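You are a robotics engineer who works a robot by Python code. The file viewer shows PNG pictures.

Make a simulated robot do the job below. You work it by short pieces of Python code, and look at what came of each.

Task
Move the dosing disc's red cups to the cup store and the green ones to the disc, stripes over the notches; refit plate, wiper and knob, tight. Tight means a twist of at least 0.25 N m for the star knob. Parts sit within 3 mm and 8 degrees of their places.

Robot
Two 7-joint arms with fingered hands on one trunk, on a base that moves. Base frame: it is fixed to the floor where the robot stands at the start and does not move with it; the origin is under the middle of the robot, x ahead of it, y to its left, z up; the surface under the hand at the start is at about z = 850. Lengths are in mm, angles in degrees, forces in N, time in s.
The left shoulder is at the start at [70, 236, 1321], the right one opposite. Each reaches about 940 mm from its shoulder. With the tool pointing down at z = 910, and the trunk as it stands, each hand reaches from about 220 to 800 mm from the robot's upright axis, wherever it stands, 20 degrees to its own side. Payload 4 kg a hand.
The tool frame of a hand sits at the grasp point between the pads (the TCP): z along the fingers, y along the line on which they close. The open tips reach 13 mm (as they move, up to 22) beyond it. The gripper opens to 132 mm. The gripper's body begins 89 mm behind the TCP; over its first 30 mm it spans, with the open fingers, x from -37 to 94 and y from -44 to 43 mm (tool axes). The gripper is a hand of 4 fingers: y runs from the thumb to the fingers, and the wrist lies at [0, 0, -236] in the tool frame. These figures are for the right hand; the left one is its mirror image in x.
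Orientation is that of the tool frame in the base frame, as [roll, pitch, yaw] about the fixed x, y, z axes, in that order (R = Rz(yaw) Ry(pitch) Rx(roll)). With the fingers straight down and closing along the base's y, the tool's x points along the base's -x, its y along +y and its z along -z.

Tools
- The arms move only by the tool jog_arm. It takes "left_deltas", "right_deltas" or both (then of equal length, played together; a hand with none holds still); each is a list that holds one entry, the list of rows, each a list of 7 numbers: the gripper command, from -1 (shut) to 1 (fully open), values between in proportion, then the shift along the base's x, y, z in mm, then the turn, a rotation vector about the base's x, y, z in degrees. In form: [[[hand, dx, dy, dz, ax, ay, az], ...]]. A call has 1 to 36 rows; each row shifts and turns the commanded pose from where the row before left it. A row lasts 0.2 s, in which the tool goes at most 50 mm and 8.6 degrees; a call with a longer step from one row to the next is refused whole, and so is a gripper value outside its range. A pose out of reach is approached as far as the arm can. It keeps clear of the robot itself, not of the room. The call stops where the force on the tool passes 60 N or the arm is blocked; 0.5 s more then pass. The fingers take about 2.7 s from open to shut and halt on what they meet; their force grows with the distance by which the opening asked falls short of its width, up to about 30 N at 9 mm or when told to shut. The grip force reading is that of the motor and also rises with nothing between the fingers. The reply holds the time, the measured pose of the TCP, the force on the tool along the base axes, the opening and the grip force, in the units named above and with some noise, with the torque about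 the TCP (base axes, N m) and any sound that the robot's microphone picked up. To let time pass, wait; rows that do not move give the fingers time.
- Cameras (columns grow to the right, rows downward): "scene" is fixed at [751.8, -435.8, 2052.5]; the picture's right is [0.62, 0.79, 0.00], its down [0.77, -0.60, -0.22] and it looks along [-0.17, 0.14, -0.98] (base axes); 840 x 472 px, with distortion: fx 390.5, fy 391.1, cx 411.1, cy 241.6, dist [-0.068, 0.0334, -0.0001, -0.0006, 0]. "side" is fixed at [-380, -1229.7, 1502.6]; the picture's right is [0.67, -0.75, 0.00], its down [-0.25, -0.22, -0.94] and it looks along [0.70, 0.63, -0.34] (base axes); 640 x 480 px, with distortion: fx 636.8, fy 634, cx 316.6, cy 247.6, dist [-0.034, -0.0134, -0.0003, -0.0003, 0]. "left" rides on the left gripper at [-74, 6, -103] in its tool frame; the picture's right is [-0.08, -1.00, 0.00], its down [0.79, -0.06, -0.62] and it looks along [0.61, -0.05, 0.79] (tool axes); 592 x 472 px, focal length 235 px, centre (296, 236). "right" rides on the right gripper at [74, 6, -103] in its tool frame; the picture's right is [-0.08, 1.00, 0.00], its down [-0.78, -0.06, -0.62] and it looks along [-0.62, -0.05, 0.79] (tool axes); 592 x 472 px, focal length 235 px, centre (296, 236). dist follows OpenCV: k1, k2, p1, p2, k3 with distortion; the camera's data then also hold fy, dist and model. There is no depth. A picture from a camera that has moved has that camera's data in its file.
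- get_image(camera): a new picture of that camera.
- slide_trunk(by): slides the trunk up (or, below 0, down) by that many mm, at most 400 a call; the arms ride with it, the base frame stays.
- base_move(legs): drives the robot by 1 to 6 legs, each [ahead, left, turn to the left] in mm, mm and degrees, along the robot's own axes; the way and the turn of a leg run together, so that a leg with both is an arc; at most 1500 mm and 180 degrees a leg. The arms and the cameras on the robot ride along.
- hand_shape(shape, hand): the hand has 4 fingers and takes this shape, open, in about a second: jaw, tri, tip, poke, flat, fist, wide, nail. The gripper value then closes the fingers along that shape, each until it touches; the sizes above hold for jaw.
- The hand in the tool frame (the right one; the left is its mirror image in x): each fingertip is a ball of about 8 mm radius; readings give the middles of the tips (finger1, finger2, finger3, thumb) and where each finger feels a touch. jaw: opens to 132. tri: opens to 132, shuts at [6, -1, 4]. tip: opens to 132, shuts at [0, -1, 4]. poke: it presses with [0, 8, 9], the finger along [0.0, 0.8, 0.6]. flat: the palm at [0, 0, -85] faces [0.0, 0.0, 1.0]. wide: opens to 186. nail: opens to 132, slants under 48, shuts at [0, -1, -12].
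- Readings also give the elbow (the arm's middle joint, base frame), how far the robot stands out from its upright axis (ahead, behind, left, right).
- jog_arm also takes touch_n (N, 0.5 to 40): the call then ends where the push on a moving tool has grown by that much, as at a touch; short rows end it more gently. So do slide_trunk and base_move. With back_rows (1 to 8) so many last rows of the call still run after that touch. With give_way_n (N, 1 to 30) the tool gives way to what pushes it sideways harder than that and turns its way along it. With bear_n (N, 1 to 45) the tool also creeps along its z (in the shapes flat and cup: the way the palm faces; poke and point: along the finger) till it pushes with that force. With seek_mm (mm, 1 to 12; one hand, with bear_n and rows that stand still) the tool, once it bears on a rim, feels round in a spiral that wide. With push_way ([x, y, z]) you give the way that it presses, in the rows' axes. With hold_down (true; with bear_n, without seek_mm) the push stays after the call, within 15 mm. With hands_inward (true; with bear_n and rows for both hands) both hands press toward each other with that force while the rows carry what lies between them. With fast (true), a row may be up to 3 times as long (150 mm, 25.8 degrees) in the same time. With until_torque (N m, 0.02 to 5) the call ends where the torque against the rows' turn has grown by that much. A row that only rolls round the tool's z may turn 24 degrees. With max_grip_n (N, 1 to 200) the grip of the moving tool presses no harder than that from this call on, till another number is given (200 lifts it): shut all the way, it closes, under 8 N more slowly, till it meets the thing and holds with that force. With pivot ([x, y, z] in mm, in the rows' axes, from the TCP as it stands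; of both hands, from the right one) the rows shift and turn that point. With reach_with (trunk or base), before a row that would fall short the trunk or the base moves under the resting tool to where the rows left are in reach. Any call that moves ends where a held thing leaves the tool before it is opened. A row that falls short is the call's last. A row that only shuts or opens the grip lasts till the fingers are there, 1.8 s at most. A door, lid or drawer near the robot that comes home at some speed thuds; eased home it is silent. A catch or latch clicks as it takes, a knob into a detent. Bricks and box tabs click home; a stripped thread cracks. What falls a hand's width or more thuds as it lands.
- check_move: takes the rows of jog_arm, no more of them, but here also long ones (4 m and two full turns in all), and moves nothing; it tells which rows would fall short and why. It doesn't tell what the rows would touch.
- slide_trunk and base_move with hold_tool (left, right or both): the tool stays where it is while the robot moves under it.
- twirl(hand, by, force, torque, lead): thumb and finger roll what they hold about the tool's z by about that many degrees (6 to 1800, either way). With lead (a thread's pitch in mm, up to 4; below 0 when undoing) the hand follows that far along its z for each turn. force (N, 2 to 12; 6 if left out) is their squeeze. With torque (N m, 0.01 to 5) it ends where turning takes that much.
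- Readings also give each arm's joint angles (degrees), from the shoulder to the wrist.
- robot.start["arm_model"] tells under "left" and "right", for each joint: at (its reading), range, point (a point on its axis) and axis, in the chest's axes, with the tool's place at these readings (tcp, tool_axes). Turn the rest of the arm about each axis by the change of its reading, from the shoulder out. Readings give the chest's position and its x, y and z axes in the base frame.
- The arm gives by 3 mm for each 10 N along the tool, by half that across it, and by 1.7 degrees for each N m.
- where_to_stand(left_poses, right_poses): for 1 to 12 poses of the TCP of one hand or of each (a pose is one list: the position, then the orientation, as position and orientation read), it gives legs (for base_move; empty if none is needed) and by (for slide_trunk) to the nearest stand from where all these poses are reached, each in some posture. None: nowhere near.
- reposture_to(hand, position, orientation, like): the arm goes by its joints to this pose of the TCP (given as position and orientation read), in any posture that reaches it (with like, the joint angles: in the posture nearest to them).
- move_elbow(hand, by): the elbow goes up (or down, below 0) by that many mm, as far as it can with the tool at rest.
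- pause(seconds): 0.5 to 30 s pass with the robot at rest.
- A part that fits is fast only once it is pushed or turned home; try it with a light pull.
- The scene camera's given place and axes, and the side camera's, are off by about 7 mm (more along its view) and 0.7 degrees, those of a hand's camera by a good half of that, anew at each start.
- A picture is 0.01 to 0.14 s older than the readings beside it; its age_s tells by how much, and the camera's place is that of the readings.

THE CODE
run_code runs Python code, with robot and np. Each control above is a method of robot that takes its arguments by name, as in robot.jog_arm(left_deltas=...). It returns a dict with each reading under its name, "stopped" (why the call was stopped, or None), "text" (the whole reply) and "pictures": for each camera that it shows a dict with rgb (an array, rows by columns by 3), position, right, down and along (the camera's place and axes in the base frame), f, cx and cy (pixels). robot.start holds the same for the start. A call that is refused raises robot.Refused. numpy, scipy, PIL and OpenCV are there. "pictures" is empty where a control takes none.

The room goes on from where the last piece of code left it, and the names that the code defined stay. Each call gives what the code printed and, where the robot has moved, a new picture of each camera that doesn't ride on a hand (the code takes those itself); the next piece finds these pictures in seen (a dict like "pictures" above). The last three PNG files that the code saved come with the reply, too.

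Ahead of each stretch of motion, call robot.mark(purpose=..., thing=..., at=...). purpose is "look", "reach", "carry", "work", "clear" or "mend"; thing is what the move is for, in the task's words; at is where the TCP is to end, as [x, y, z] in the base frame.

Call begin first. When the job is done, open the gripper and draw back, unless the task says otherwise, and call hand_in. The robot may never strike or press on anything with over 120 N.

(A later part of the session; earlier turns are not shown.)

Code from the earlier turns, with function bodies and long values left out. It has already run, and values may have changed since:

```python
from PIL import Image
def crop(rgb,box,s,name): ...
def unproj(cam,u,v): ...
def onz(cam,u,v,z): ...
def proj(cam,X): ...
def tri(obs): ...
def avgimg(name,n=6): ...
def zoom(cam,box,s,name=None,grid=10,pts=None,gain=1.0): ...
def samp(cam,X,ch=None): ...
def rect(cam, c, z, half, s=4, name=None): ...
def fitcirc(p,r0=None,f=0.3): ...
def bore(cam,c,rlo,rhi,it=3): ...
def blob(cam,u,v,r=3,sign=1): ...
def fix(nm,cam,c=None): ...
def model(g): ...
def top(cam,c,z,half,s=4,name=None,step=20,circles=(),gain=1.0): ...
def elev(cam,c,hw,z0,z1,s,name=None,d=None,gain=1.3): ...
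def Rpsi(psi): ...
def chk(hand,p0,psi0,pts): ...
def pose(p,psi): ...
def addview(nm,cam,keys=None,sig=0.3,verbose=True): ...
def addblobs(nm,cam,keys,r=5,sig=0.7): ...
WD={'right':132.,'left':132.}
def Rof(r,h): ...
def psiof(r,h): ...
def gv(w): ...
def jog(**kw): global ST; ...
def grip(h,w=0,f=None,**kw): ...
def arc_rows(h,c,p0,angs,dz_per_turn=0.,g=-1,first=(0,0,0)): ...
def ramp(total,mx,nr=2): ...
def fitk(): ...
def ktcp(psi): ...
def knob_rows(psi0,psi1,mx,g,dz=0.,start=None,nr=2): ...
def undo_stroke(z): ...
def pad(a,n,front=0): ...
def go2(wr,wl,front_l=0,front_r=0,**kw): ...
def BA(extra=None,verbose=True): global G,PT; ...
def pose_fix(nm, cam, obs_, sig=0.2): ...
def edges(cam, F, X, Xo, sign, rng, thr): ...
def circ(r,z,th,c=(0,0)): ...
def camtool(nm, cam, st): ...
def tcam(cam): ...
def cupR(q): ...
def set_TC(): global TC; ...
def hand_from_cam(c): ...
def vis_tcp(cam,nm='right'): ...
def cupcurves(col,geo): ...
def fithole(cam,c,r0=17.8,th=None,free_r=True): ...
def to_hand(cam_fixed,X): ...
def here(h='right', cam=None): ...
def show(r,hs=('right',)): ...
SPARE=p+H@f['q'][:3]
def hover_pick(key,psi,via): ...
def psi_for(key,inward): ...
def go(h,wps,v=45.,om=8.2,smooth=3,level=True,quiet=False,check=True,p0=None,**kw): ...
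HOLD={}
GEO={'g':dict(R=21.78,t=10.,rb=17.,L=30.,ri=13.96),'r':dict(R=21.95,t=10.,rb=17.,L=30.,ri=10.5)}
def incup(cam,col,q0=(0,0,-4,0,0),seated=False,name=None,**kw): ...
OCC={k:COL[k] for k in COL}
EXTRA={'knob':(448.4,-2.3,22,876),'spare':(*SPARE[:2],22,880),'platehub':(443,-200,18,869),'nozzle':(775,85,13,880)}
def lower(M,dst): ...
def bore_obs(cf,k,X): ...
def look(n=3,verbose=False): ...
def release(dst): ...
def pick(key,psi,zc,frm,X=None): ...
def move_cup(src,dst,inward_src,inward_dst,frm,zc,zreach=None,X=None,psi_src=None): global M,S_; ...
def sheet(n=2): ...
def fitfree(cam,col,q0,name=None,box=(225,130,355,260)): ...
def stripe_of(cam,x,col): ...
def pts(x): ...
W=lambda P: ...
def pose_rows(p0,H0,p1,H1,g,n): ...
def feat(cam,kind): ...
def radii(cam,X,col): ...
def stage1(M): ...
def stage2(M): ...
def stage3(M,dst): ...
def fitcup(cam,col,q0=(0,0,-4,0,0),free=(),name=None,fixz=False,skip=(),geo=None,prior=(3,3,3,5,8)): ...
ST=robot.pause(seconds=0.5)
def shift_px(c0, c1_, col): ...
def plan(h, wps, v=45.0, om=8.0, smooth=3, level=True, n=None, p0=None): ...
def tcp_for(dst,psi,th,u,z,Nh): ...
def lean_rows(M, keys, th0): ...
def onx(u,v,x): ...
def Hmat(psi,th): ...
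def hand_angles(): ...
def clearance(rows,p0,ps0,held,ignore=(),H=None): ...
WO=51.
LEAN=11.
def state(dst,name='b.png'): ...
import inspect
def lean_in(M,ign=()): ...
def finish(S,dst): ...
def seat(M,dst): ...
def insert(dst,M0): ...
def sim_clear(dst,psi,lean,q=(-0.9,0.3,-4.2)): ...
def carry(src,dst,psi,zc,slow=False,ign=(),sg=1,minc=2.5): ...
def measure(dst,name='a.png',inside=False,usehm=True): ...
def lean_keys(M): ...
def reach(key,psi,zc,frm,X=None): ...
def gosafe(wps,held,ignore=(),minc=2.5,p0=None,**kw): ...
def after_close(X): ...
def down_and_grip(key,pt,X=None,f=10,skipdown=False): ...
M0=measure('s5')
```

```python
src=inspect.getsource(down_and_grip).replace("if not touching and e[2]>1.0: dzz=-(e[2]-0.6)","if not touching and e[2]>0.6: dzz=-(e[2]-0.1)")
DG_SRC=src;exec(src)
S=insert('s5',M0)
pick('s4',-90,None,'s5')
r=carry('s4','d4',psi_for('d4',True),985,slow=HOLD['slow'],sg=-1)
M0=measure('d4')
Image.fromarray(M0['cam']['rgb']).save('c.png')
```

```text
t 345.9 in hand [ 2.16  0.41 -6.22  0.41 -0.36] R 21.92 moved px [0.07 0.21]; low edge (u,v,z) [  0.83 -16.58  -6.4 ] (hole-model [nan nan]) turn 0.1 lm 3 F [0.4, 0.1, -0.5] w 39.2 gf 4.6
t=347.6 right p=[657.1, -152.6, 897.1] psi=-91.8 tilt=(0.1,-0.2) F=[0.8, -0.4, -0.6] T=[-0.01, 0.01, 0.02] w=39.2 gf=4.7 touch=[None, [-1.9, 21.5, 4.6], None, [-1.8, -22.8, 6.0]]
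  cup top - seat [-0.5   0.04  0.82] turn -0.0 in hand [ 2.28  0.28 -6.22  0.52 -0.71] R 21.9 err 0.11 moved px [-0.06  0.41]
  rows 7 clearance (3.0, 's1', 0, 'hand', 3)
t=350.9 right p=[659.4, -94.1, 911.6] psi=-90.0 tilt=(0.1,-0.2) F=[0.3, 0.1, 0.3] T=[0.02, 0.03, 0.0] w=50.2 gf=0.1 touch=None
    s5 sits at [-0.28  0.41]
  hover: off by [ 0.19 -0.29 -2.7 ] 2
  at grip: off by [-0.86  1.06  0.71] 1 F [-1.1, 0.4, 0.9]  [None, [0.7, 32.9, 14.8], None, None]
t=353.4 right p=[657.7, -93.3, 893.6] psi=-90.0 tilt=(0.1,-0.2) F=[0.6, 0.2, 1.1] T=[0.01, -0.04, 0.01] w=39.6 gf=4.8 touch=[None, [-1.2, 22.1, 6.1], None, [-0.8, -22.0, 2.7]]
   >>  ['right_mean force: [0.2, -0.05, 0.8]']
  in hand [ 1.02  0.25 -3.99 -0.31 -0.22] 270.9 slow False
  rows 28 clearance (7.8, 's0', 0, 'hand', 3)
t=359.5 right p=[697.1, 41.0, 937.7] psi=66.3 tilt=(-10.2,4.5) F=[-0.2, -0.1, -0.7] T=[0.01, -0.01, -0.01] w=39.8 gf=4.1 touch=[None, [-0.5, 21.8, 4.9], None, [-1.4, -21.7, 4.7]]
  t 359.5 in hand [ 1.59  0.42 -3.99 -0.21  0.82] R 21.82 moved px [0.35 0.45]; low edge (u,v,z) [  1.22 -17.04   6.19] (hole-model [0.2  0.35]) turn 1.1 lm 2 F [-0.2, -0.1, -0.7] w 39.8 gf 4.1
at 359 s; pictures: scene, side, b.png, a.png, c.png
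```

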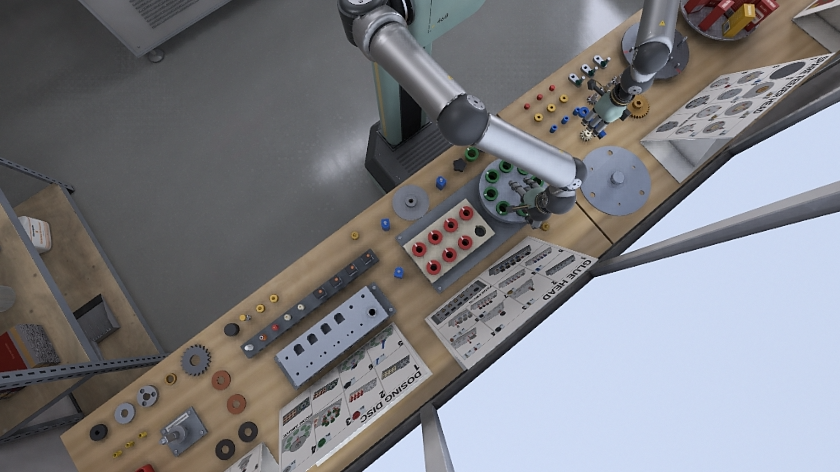

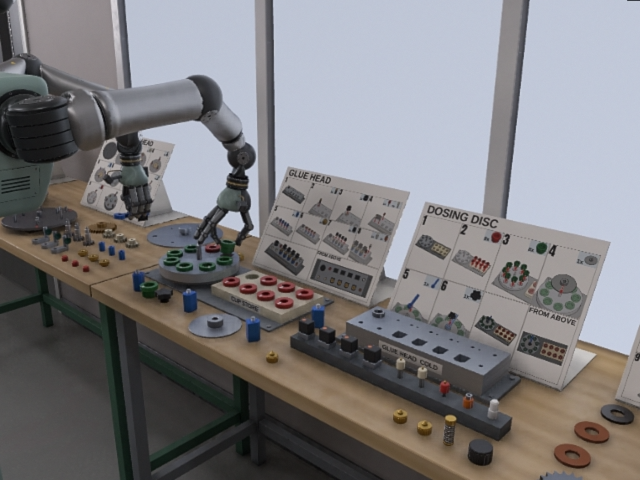

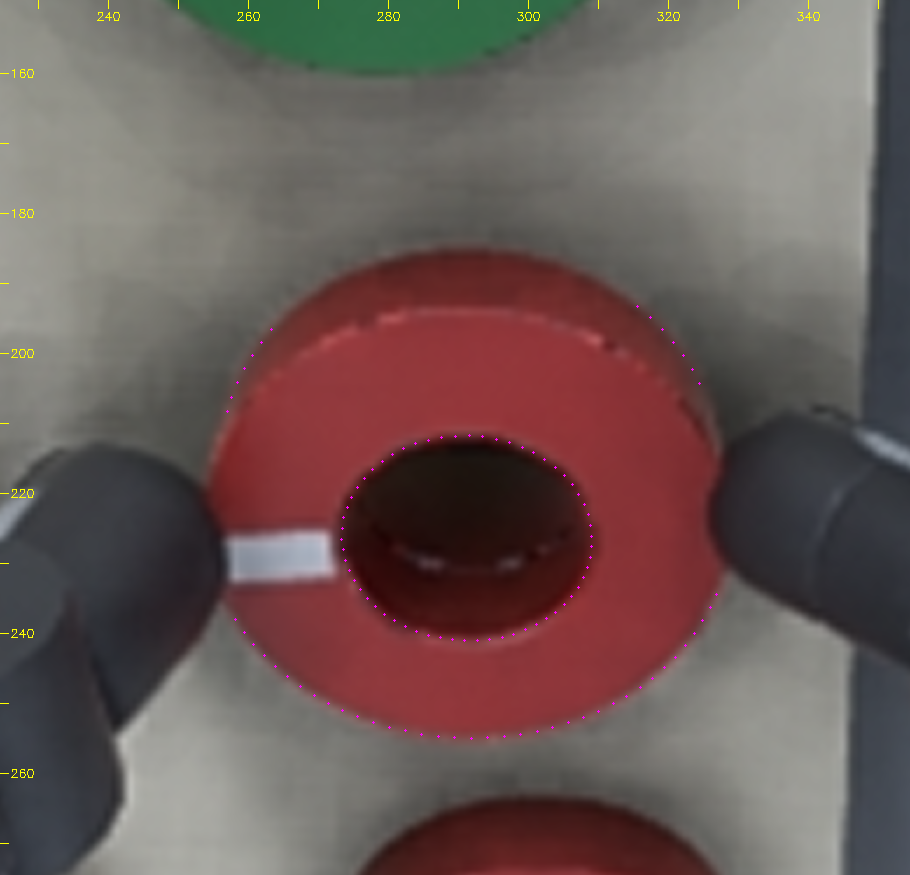

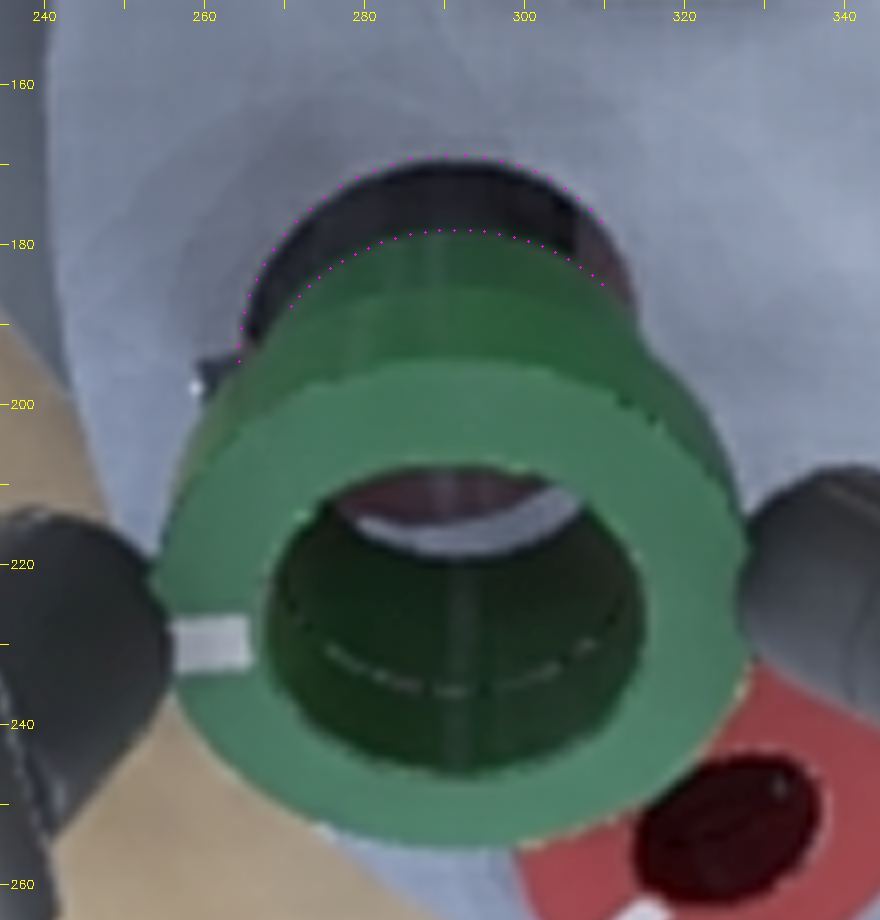

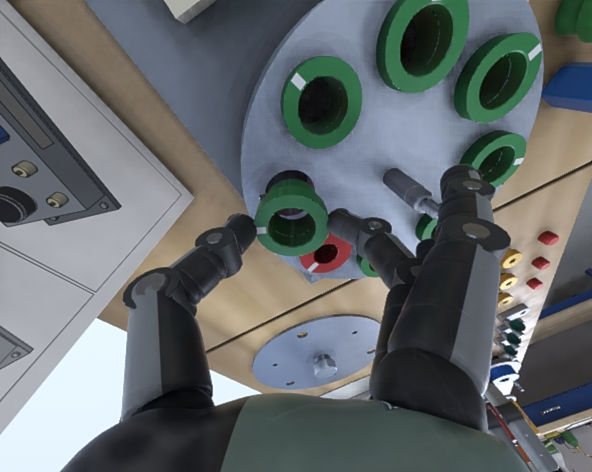

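```python
S=insert('d4',M0)
pick('d5',psi_for('d5',True),None,'d4')
r=carry('d5','s4',-90,985,slow=HOLD['slow'],sg=-1)
M0=measure('s4')
Image.fromarray(M0['cam']['rgb']).save('c.png')
```

```text
t 361.2 in hand [ 1.91  0.74 -3.99  0.76 -2.61] R 21.94 moved px [0.48 0.13]; low edge (u,v,z) [  0.22 -16.65  -4.85] (hole-model [nan nan]) turn 0.3 lm 4 F [-0.1, 0.1, -1.5] w 39.7 gf 4.3
t=363.3 right p=[688.9, 44.0, 910.8] psi=67.9 tilt=(0.1,0.1) F=[-0.3, -1.4, 0.4] T=[0.01, 0.01, 0.0] w=39.6 gf=6.0 touch=[None, [-0.5, 22.2, 6.4], None, [-1.1, -22.2, 2.7]]
   >> stopped in row 7 (right hand): the force on the tool changed by as much as was asked; the commanded pose now l []
  cup top - seat [ 0.08  1.21 -0.39] turn -0.9 in hand [ 1.8   0.25 -3.99  0.74  0.8 ] R 21.81 err 0.12 moved px [-0.42  0.55]
  rows 10 clearance (2.3, 'stud', 0, 'hand', 2)
t=367.6 right p=[692.4, 101.0, 931.7] psi=111.7 tilt=(0.1,0.0) F=[-0.2, 0.7, 0.7] T=[-0.03, 0.03, 0.01] w=50.9 gf=0.0 touch=None
    d4 sits at [-0.01  0.71]
  hover: off by [ 3.1  -1.08  0.76] 2
  at grip: off by [0.36 0.88 0.67] 2 F [0.4, -0.1, 0.1]  [None, [0.6, 33.0, 14.0], None, None]
t=370.2 right p=[689.9, 103.7, 910.3] psi=111.7 tilt=(0.0,0.0) F=[-0.5, 0.1, 1.9] T=[-0.04, 0.09, 0.02] w=39.6 gf=9.8 touch=[None, [0.9, 23.9, 7.6], None, [1.0, -22.3, 4.1]]
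   >>  ['right_mean force: [-0.46, -0.3, 1.89]']
  in hand [-1.09  0.45 -4.13  0.63 -0.29] 272.4 slow False
  rows 34 clearance (5.6, 'disc', 0, 'hand', 0)
t=378.2 right p=[649.7, -94.0, 921.3] psi=-92.7 tilt=(10.6,-0.7) F=[-0.9, 0.2, -0.8] T=[0.0, -0.02, 0.0] w=38.9 gf=4.2 touch=[None, [1.9, 22.5, 5.5], None, [1.8, -20.7, 4.3]]
  refit z [-2.08  0.74 -4.28 -0.31 -0.32]
  t 378.2 in hand [-2.07  0.75 -4.28 -0.36 -0.33] R 21.82 moved px [ 0.26 -2.07]; low edge (u,v,z) [ -1.11 -17.8    4.64] (hole-model [-0.19  0.4 ]) turn 0.2 lm 2 F [-0.9, 0.2, -0.8] w 38.9 gf 4.2
at 378 s; pictures: scene, side, b.png, a.png, c.png
```

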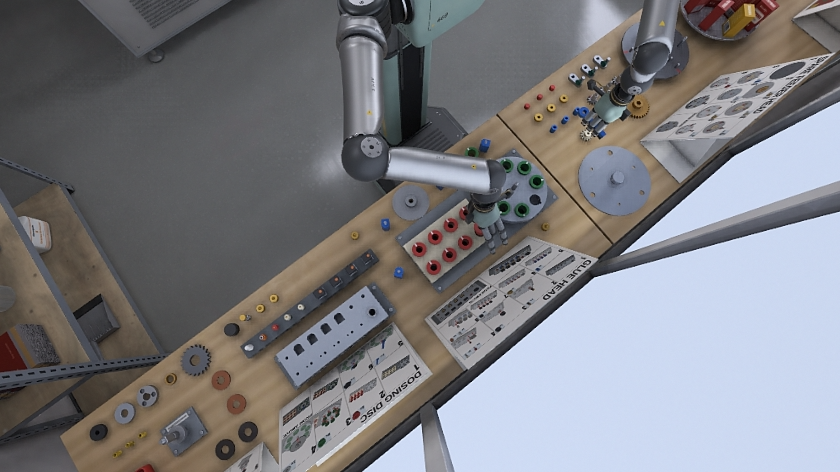

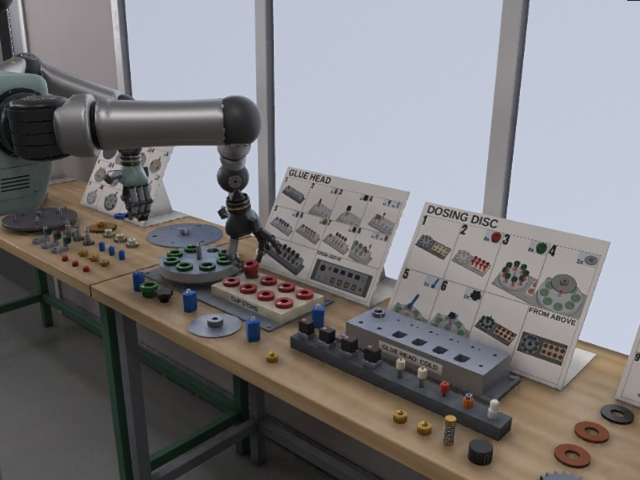

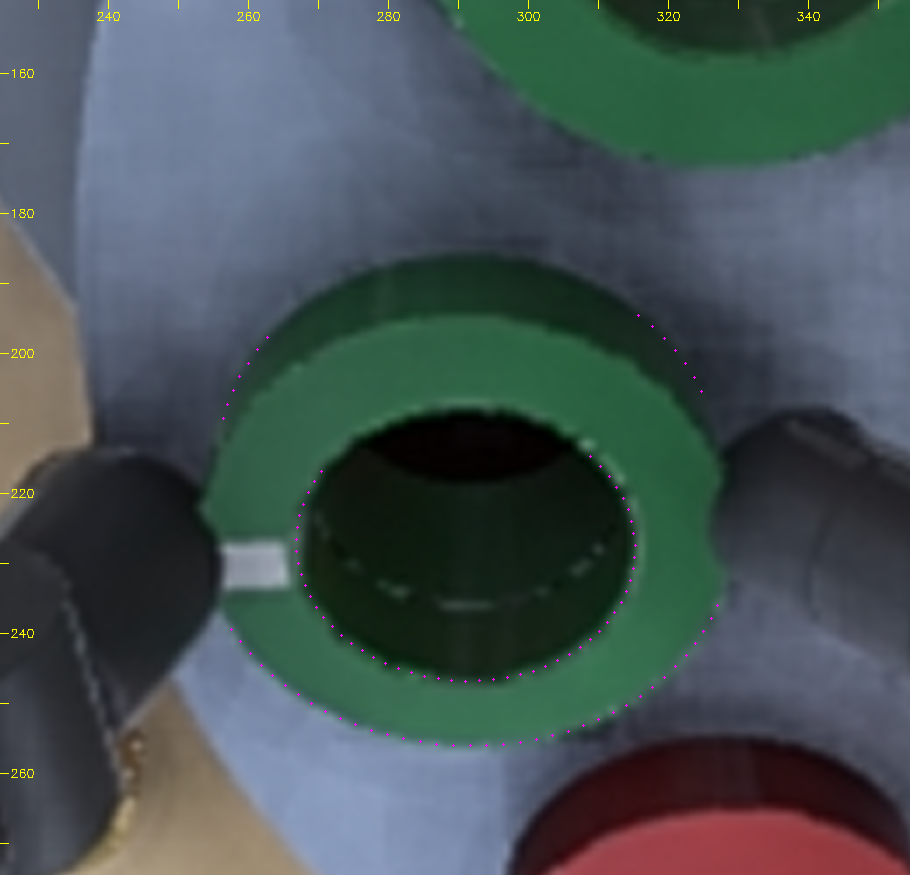

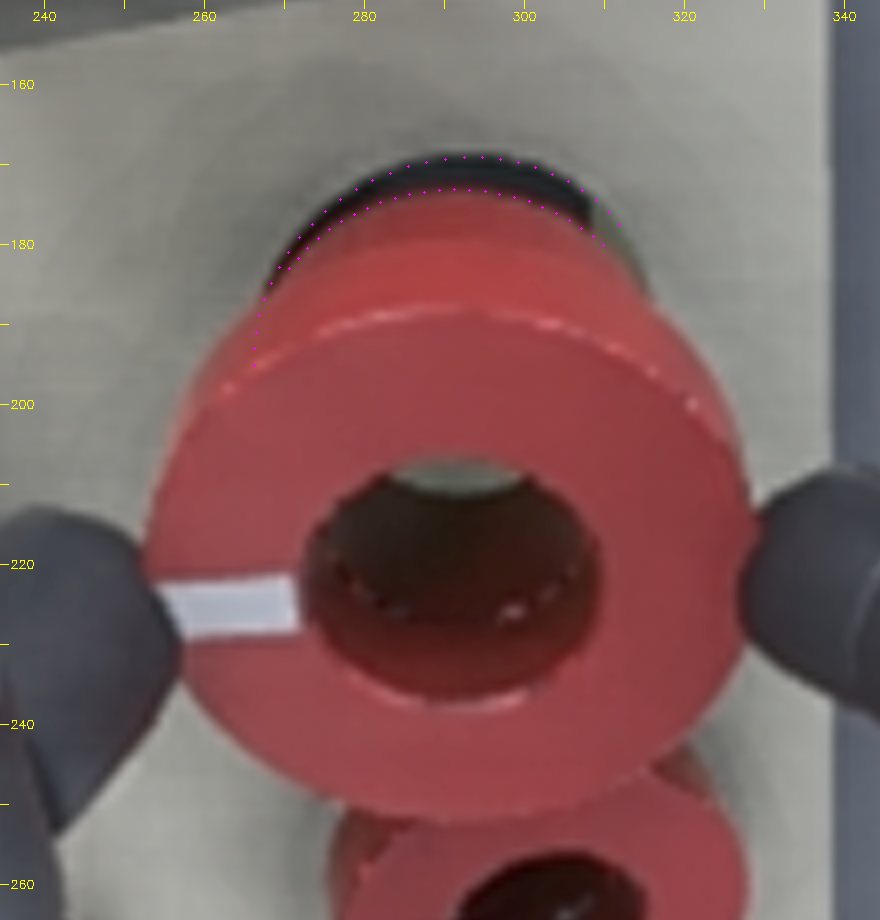

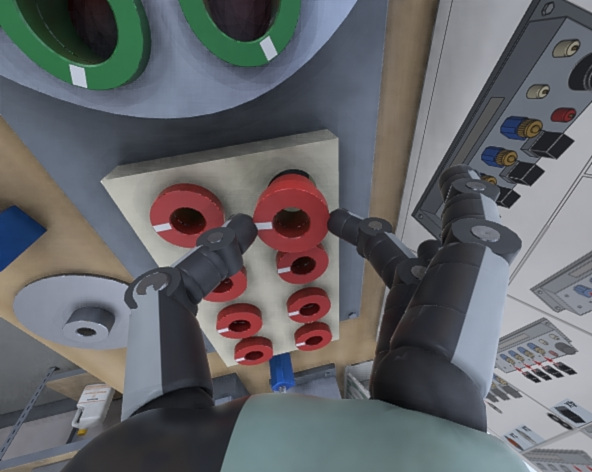

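```python
S=insert('s4',M0)
print(SPARE,EXTRA)
pt,X=reach('spare',89.6,945,'s4',X=SPARE)
print(pt,X)
Image.fromarray(avgimg('right',2)['rgb']).save('c.png')
```

```text
t 380.4 in hand [-2.03  0.77 -4.28  0.07  1.6 ] R 21.86 moved px [-0.1   0.07]; low edge (u,v,z) [  0.77 -16.86  -6.53] (hole-model [nan nan]) turn -0.2 lm 2 F [0.2, 0.1, -0.7] w 39.2 gf 4.9
t=382.8 right p=[658.6, -96.5, 893.8] psi=-92.3 tilt=(-0.2,-0.3) F=[-0.4, -1.3, 0.7] T=[-0.03, 0.0, 0.01] w=39.5 gf=5.5 touch=[None, [0.6, 23.0, 5.8], None, [1.4, -21.5, 3.1]]
   >> stopped in row 7 (right hand): the force on the tool changed by as much as was asked; the commanded pose now l []
  cup top - seat [ 0.05 -0.02 -0.21] turn -0.7 in hand [-1.69  0.83 -4.28 -0.28 -0.97] R 21.87 err 0.13 moved px [0.23 0.7 ]
[444.23751012  53.89122676 880.00789064] {'knob': (448.4, -2.3, 22, 876), 'spare': (np.float64(444.23751012000076), np.float64(53.89122676309464), 22, 880), 'platehub': (443, -200, 18, 869), 'nozzle': (775, 85, 13, 880)}
  rows 29 clearance (2.0, 'stud', 13, 'hand', 16)
t=390.2 right p=[442.9, 54.9, 903.1] psi=89.5 tilt=(-0.0,-0.4) F=[-0.8, 0.2, 0.6] T=[-0.01, -0.02, 0.01] w=50.7 gf=0.1 touch=None
  hover: off by [-1.28 -0.88 -0.94] 1
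[442.95284687  53.00858581 903.06400397] [444.7916755   53.22758569 880.00789064]
at 390 s; pictures: scene, side, a.png, b.png, c.png
```

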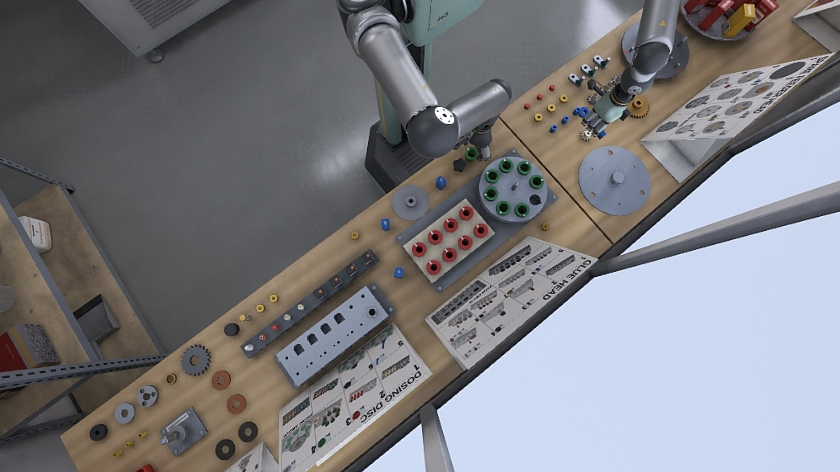

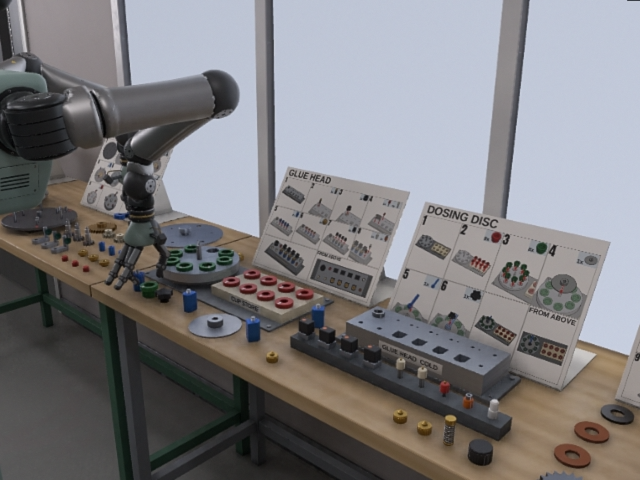

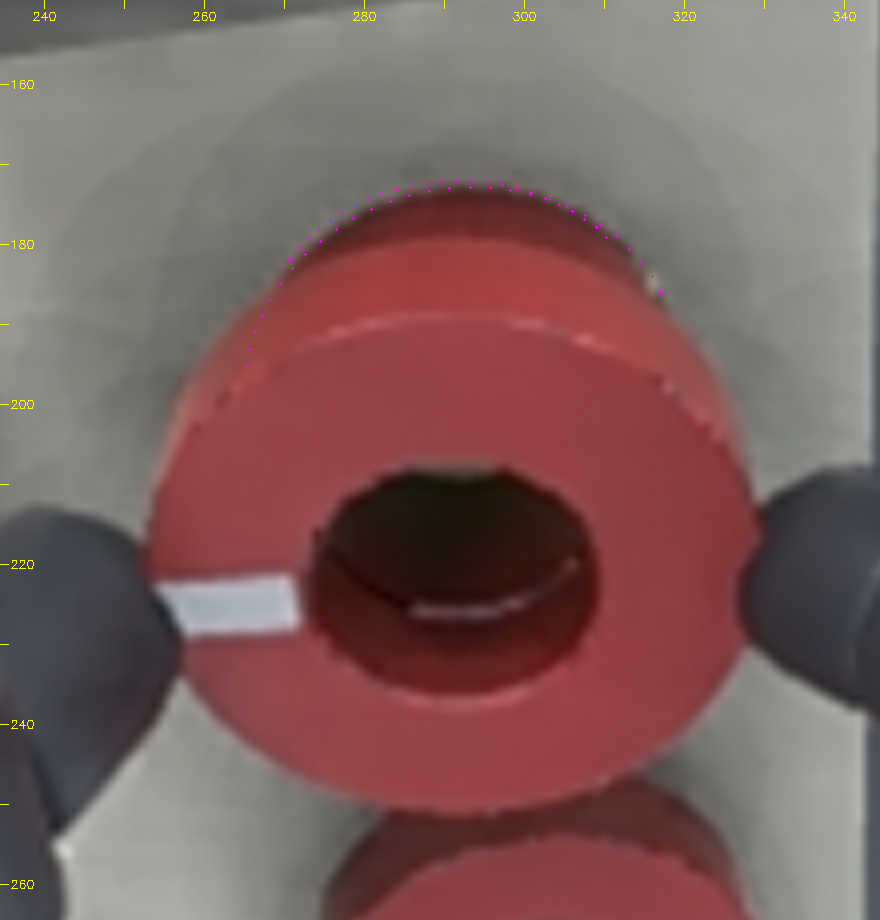

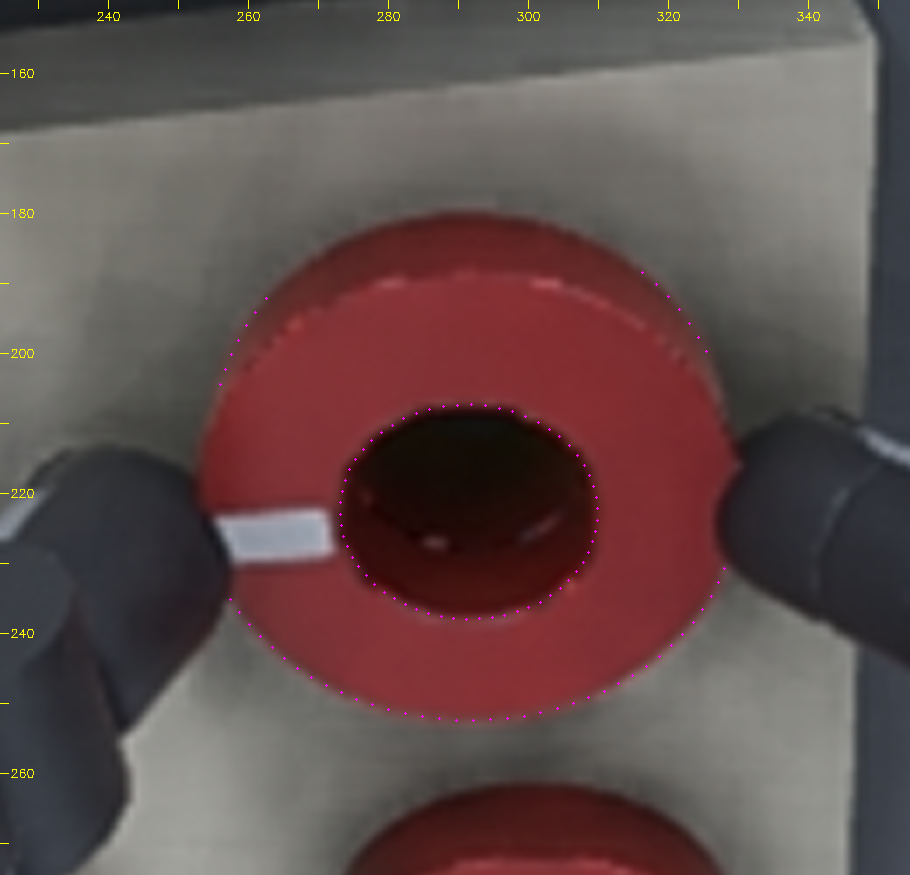

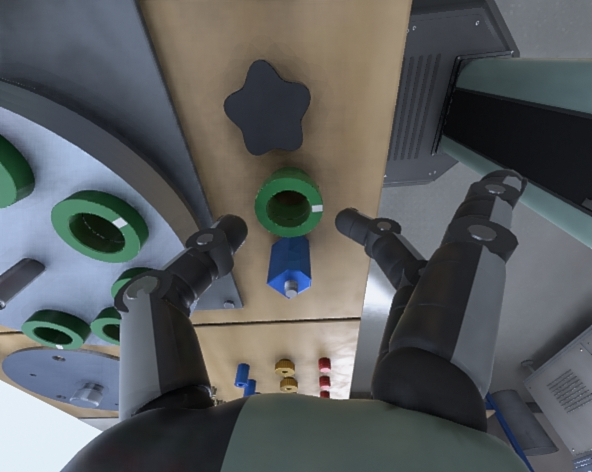

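```python
KN1=look(6)[1]
HOLD.update(col='g');OCC['spare']=None
ps=psiof(ST,'right');ey=np.array([-np.sin(np.radians(ps)),np.cos(np.radians(ps))])
T=np.r_[X[:2]+0.4*ey,X[2]+2.8];d=0.9*(T[:2]-pt[:2]);dz=T[2]-pt[2]
r=jog(right=[[gv(WO),*(d/2),dz*0.3,0,0,0],[gv(WO),*(d/2),dz*0.3,0,0,0],[gv(WO),0,0,dz*0.27,0,0,0],[gv(WO),0,0,dz*0.13,0,0,0]]);show(r)
c,c1,p1,nobs=look(4);KN2=c1
f=incup(c,'g',q0=(0,0,X[2]-p1[2],0,0),seated=True,free=('R',),fixz=True,prior=(3,3,1,1,1),name='a.png');print(p1-T,nobs,f)
f=fitcup(c,'g',q0=f['q'],geo=GEO['g'],prior=(3,3,2,1,1));print(f)
```

```text
t=391.5 right p=[443.4, 54.4, 883.6] psi=89.4 tilt=(0.1,-0.4) F=[-0.6, 0.7, 0.0] T=[-0.04, 0.01, 0.03] w=50.7 gf=0.0 touch=None
[-1.58044005  0.13507546 -0.21922913] 0 {'q': array([ 0.22962979, -0.00927207, -2.58077087,  1.06925264, -1.6825162 ]), 'free': {'R': np.float64(21.81)}, 'n': [37, 50, 11], 'err': np.float64(0.16), 'stripe': np.float64(88.65061691542448), 'bottom': array([  1.11031323,   0.55055481, -32.56261522])}
{'q': array([ 0.94471496,  0.09869893, -2.96237327,  0.07193295, -0.30402171]), 'free': {}, 'n': [37, 50, 10, 31, 21, 21], 'err': np.float64(0.2), 'stripe': np.float64(89.35820292325327), 'bottom': array([  1.10389948,   0.13636293, -32.96192729])}
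at 391 s; pictures: scene, side, a.png
```

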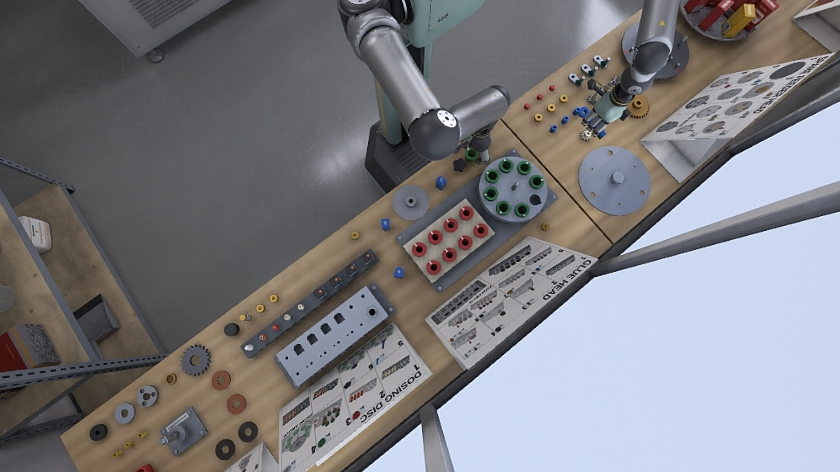

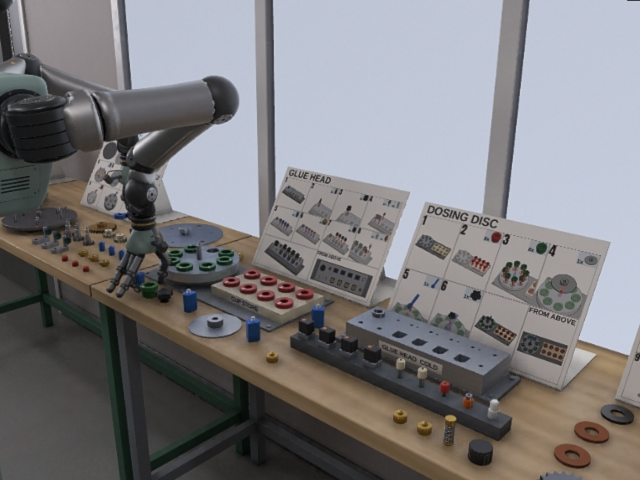

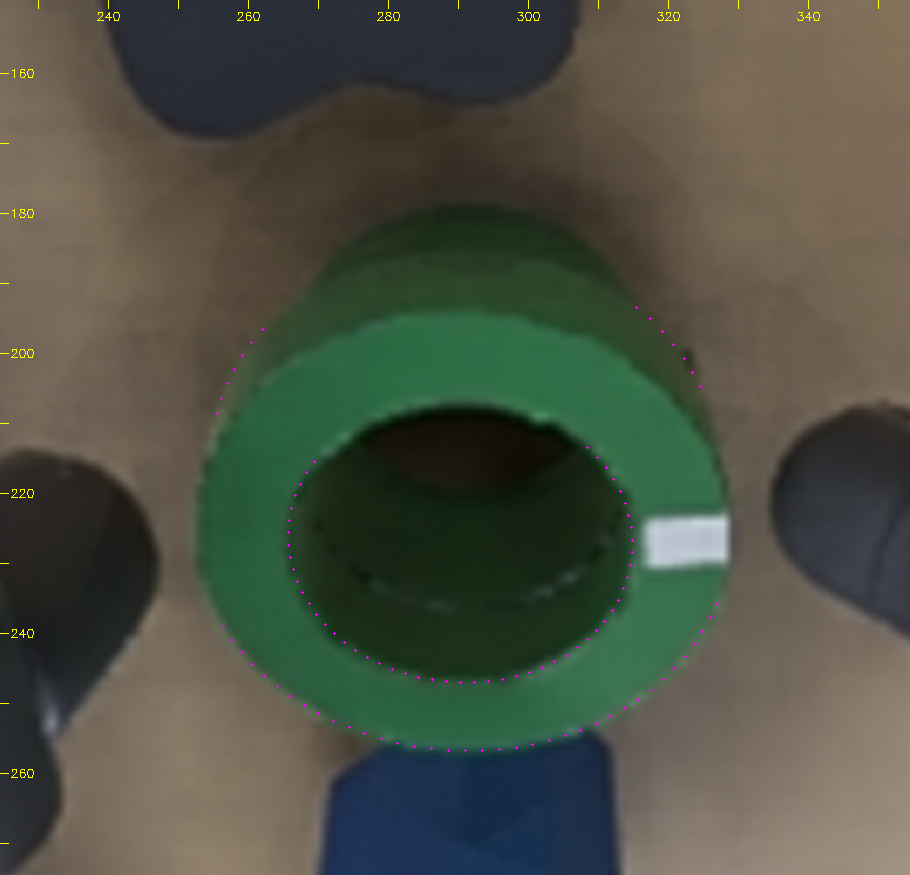

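```python
r=jog(right=[[-1,0,0,0,0,0,0]],max_grip_n=10);show(r);WD['right']=0
after_close(X);OCC.pop('spare',None);EXTRA.pop('spare',None)
r=carry('spare','d5',psi_for('d5',False),1000,sg=1)
M0=measure('d5')
Image.fromarray(M0['cam']['rgb']).save('c.png')
```

```text
t=392.8 right p=[443.9, 54.4, 884.0] psi=89.4 tilt=(0.1,-0.4) F=[-0.5, -0.4, 0.0] T=[-0.02, -0.01, -0.02] w=40.1 gf=10.3 touch=[None, [-0.9, 22.2, 5.2], None, [-1.3, -21.7, 3.0]]
   >>  ['right_mean force: [-0.15, -0.05, -0.11]']
  in hand [ 0.87 -0.15 -2.9   0.34 -0.8 ] 88.9 slow False
  rows 30 clearance (11.8, 'knob', 0, 'cup')
t=399.2 right p=[699.0, 108.5, 936.9] psi=-66.8 tilt=(-9.8,-4.6) F=[0.4, 0.3, -0.6] T=[0.01, 0.01, 0.02] w=40.0 gf=4.3 touch=[None, [-0.9, 21.8, 5.2], None, [-1.3, -22.0, 4.2]]
  refit z [ 0.7   0.25 -2.81 -0.96 -0.49]
  t 399.2 in hand [ 0.7   0.29 -2.81 -1.   -0.52] R 21.71 moved px [ 1.16 -0.8 ]; low edge (u,v,z) [-1.3  20.36  4.83] (hole-model [0.05 0.41]) turn 0.2 lm 3 F [0.4, 0.3, -0.6] w 40.0 gf 4.3
at 399 s; pictures: scene, side, a.png, c.png
```

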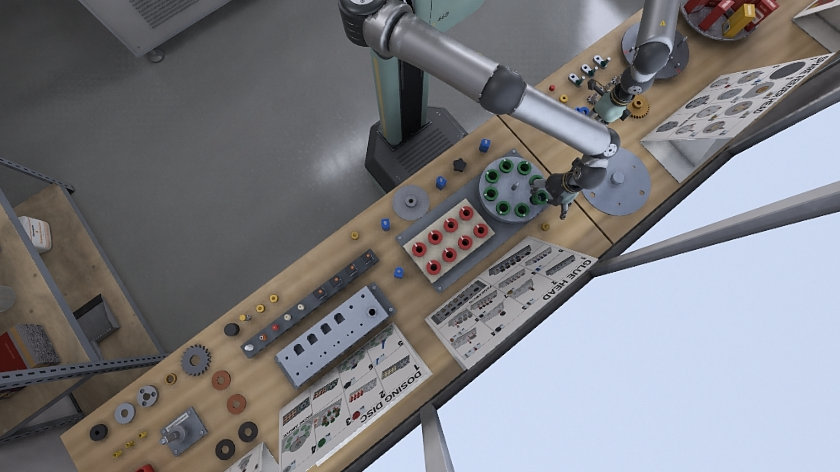

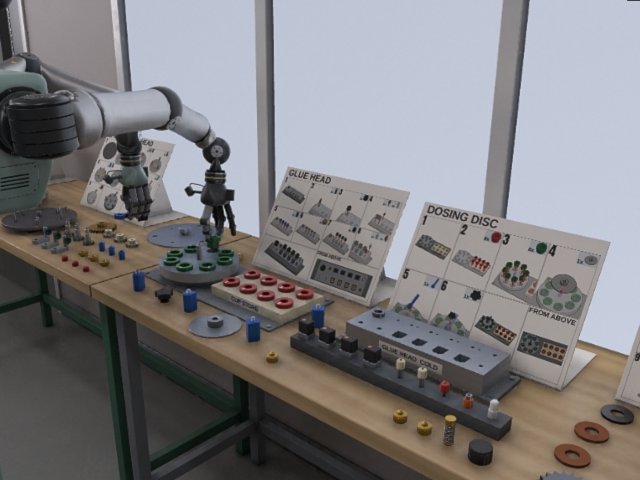

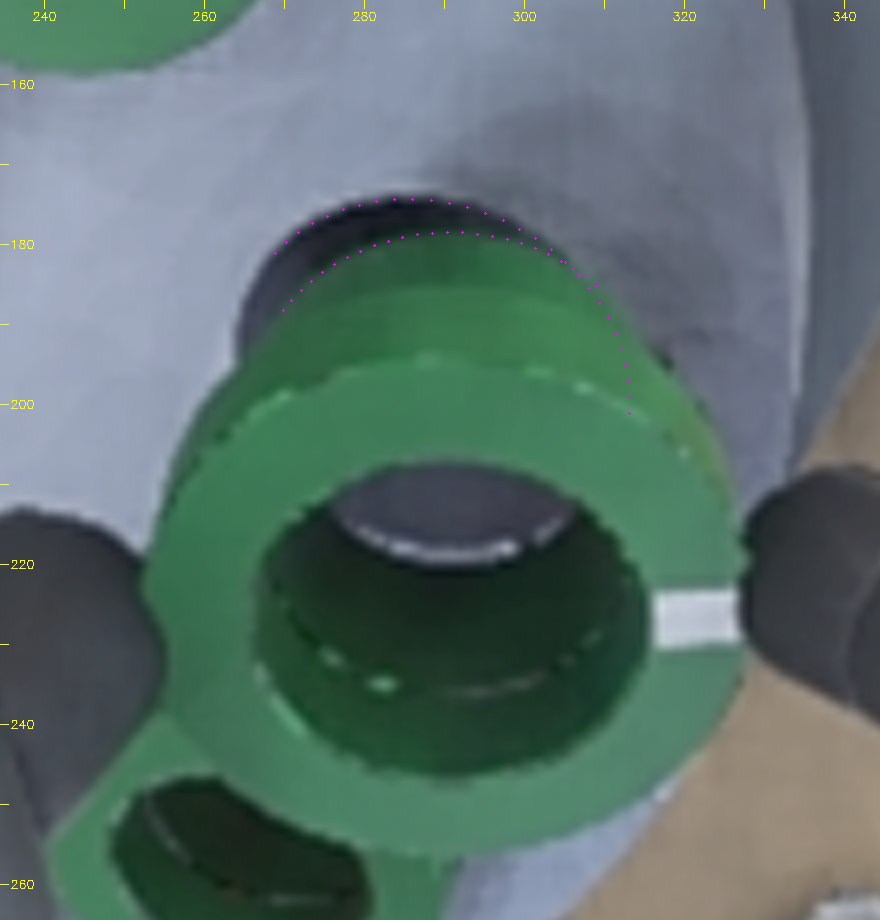

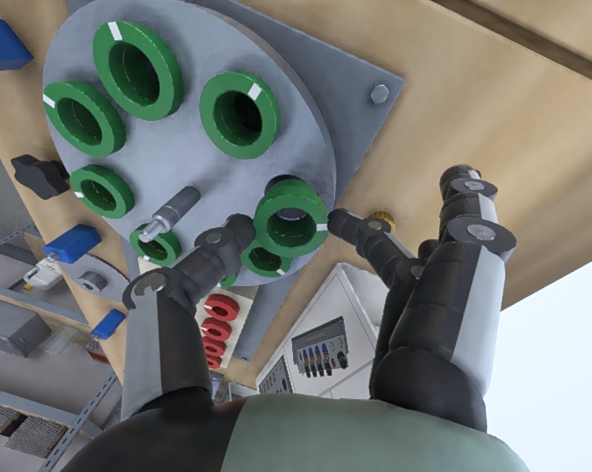

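```python
HOLD.pop('hm',None)
rows=lean_rows(M0,[(-0.2,16.2,3.4,LEAN)],hand_angles()[1]);print(rows.round(2))
r=jog(right=rows);show(r)
M0=measure('d5')
```

```text
[[-1.   -3.31 -2.67 -1.42 -0.04  0.09  0.2 ]]
t=400.6 right p=[692.0, 104.0, 937.5] psi=-66.9 tilt=(-9.9,-4.7) F=[0.2, 0.5, 0.5] T=[-0.02, -0.02, -0.02] w=40.0 gf=4.1 touch=[None, [-1.2, 21.1, 5.0], None, [-0.2, -22.1, 4.3]]
  refit z [ 0.79  0.22 -3.02  0.2  -0.62]
  t 400.6 in hand [ 0.78  0.2  -3.02  0.3  -0.63] R 21.59 moved px [-0.05  0.06]; low edge (u,v,z) [ 0.6  13.59  4.1 ] (hole-model [-0.03  0.12]) turn -0.4 lm 4 F [0.2, 0.5, 0.5] w 40.0 gf 4.1
at 401 s; pictures: scene, side, a.png
```

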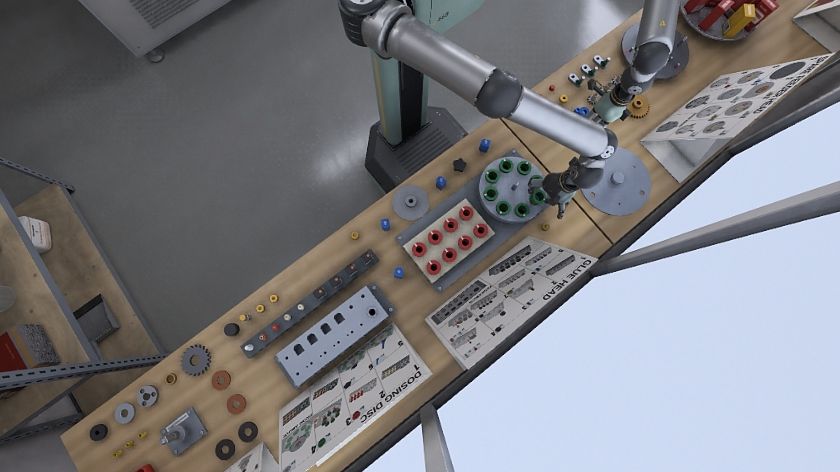

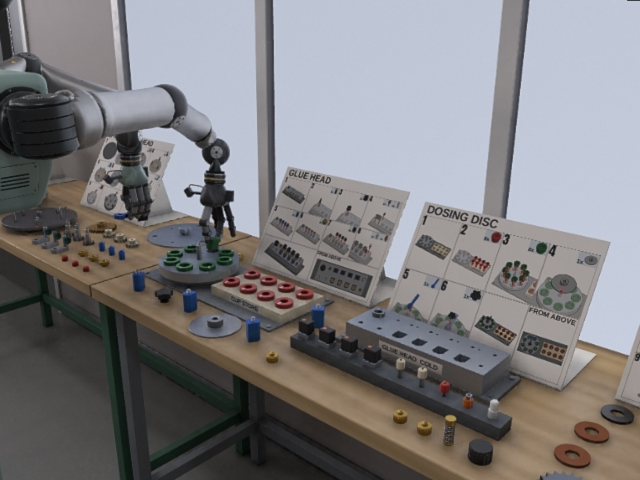

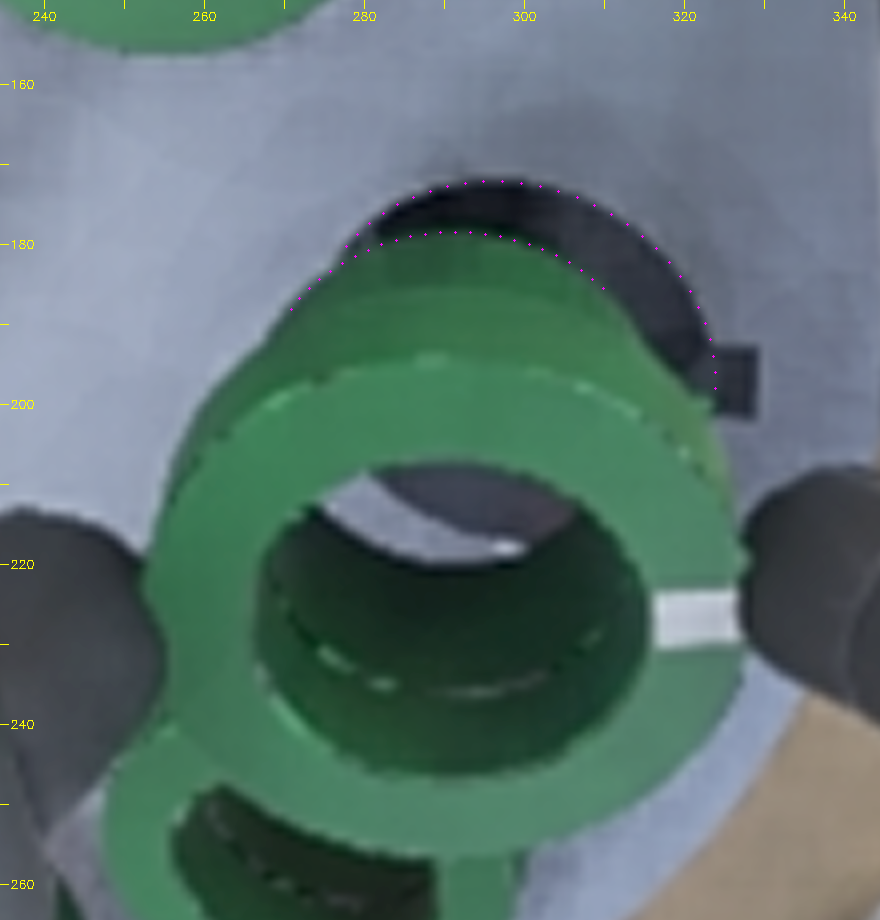

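```python
rows=lean_rows(M0,[(0.1,15.3,2.0,LEAN),(0.1,15.5,-0.6,LEAN)],hand_angles()[1]);print(rows.round(2))
r=jog(right=rows);show(r)
M0=measure('d5',usehm=False)
```

```text
[[-1.    1.36  1.2  -2.1   0.   -0.   -0.38]
 [-1.    0.18  0.08 -2.6   0.    0.    0.  ]]
t=401.4 right p=[694.0, 104.6, 932.2] psi=-66.9 tilt=(-9.9,-4.7) F=[1.2, 0.8, -1.0] T=[0.0, 0.0, 0.0] w=40.0 gf=5.1 touch=[None, [-1.3, 22.4, 4.7], None, [-0.9, -21.7, 3.9]]
  t 401.4 in hand [ 0.82  0.19 -3.02 -0.27 -0.67] R 21.64 moved px [-0.08  0.04]; low edge (u,v,z) [ 0.96 15.18 -0.11] (hole-model [0.03 0.2 ]) turn -0.1 lm 4 F [1.2, 0.8, -1.0] w 40.0 gf 5.1
at 401 s; pictures: scene, side, a.png
```

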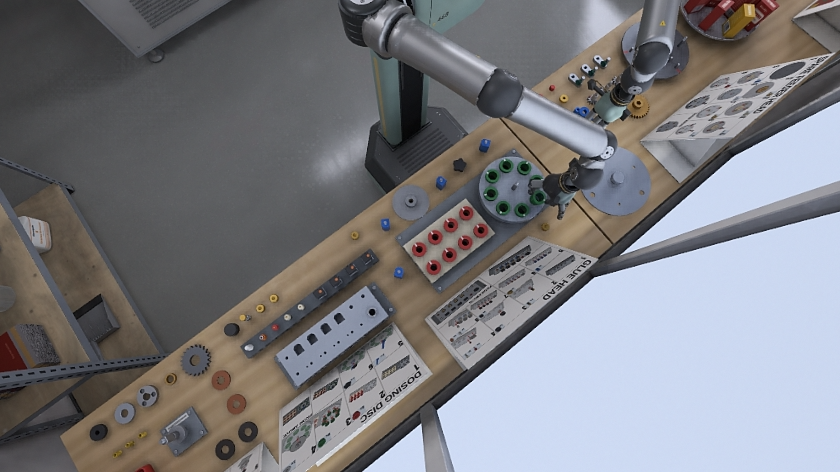

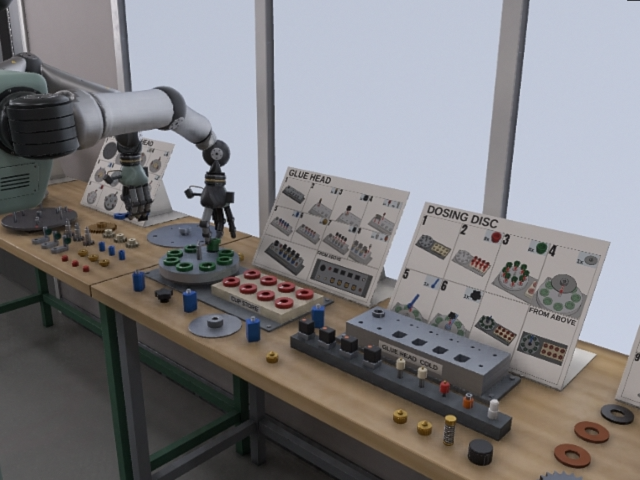

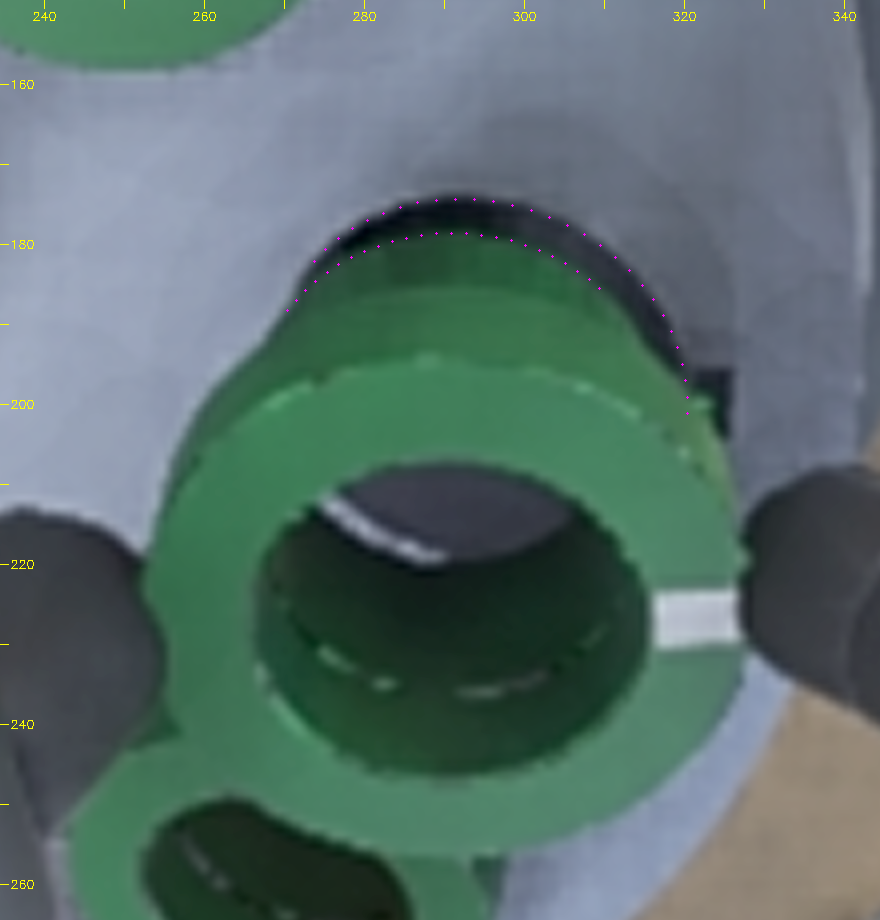

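```python
K=lean_keys(M0)[1:];K[0]=(K[0][0],16.2,-0.9,LEAN)
rows=lean_rows(M0,K,hand_angles()[1]);r=jog(right=rows)
M1=measure('d5',inside=True);q0,q1=M0['f']['q'],M1['f']['q']
assert M1['uvz'][2]<-3.3 and np.linalg.norm(M1['sh'])<1.3 and abs(q1[4])<5.5 and abs(q1[3]-q0[3])<2.5,'look first'
S=seat(M1,'d5')
```

```text
t 403.3 in hand [ 0.95  0.18 -3.02 -0.63 -0.64] R 21.64 moved px [0.06 0.05]; low edge (u,v,z) [ 0.22 16.37 -5.54] (hole-model [nan nan]) turn 0.7 lm 4 F [0.2, -0.1, -0.7] w 40.1 gf 4.9
t=405.4 right p=[688.8, 102.7, 910.5] psi=-66.5 tilt=(0.1,-0.2) F=[0.4, 1.2, -0.3] T=[-0.02, 0.02, -0.03] w=40.1 gf=6.0 touch=[None, [-0.9, 21.9, 5.2], None, [-1.3, -21.8, 2.3]]
   >> stopped in row 7 (right hand): the force on the tool changed by as much as was asked; the commanded pose now l []
  cup top - seat [-0.07 -0.29  0.92] turn 1.4 in hand [ 1.09  0.25 -3.02 -1.69  0.89] R 21.73 err 0.21 moved px [0.27 0.63]
at 405 s; pictures: scene, side, a.png, b.png
```

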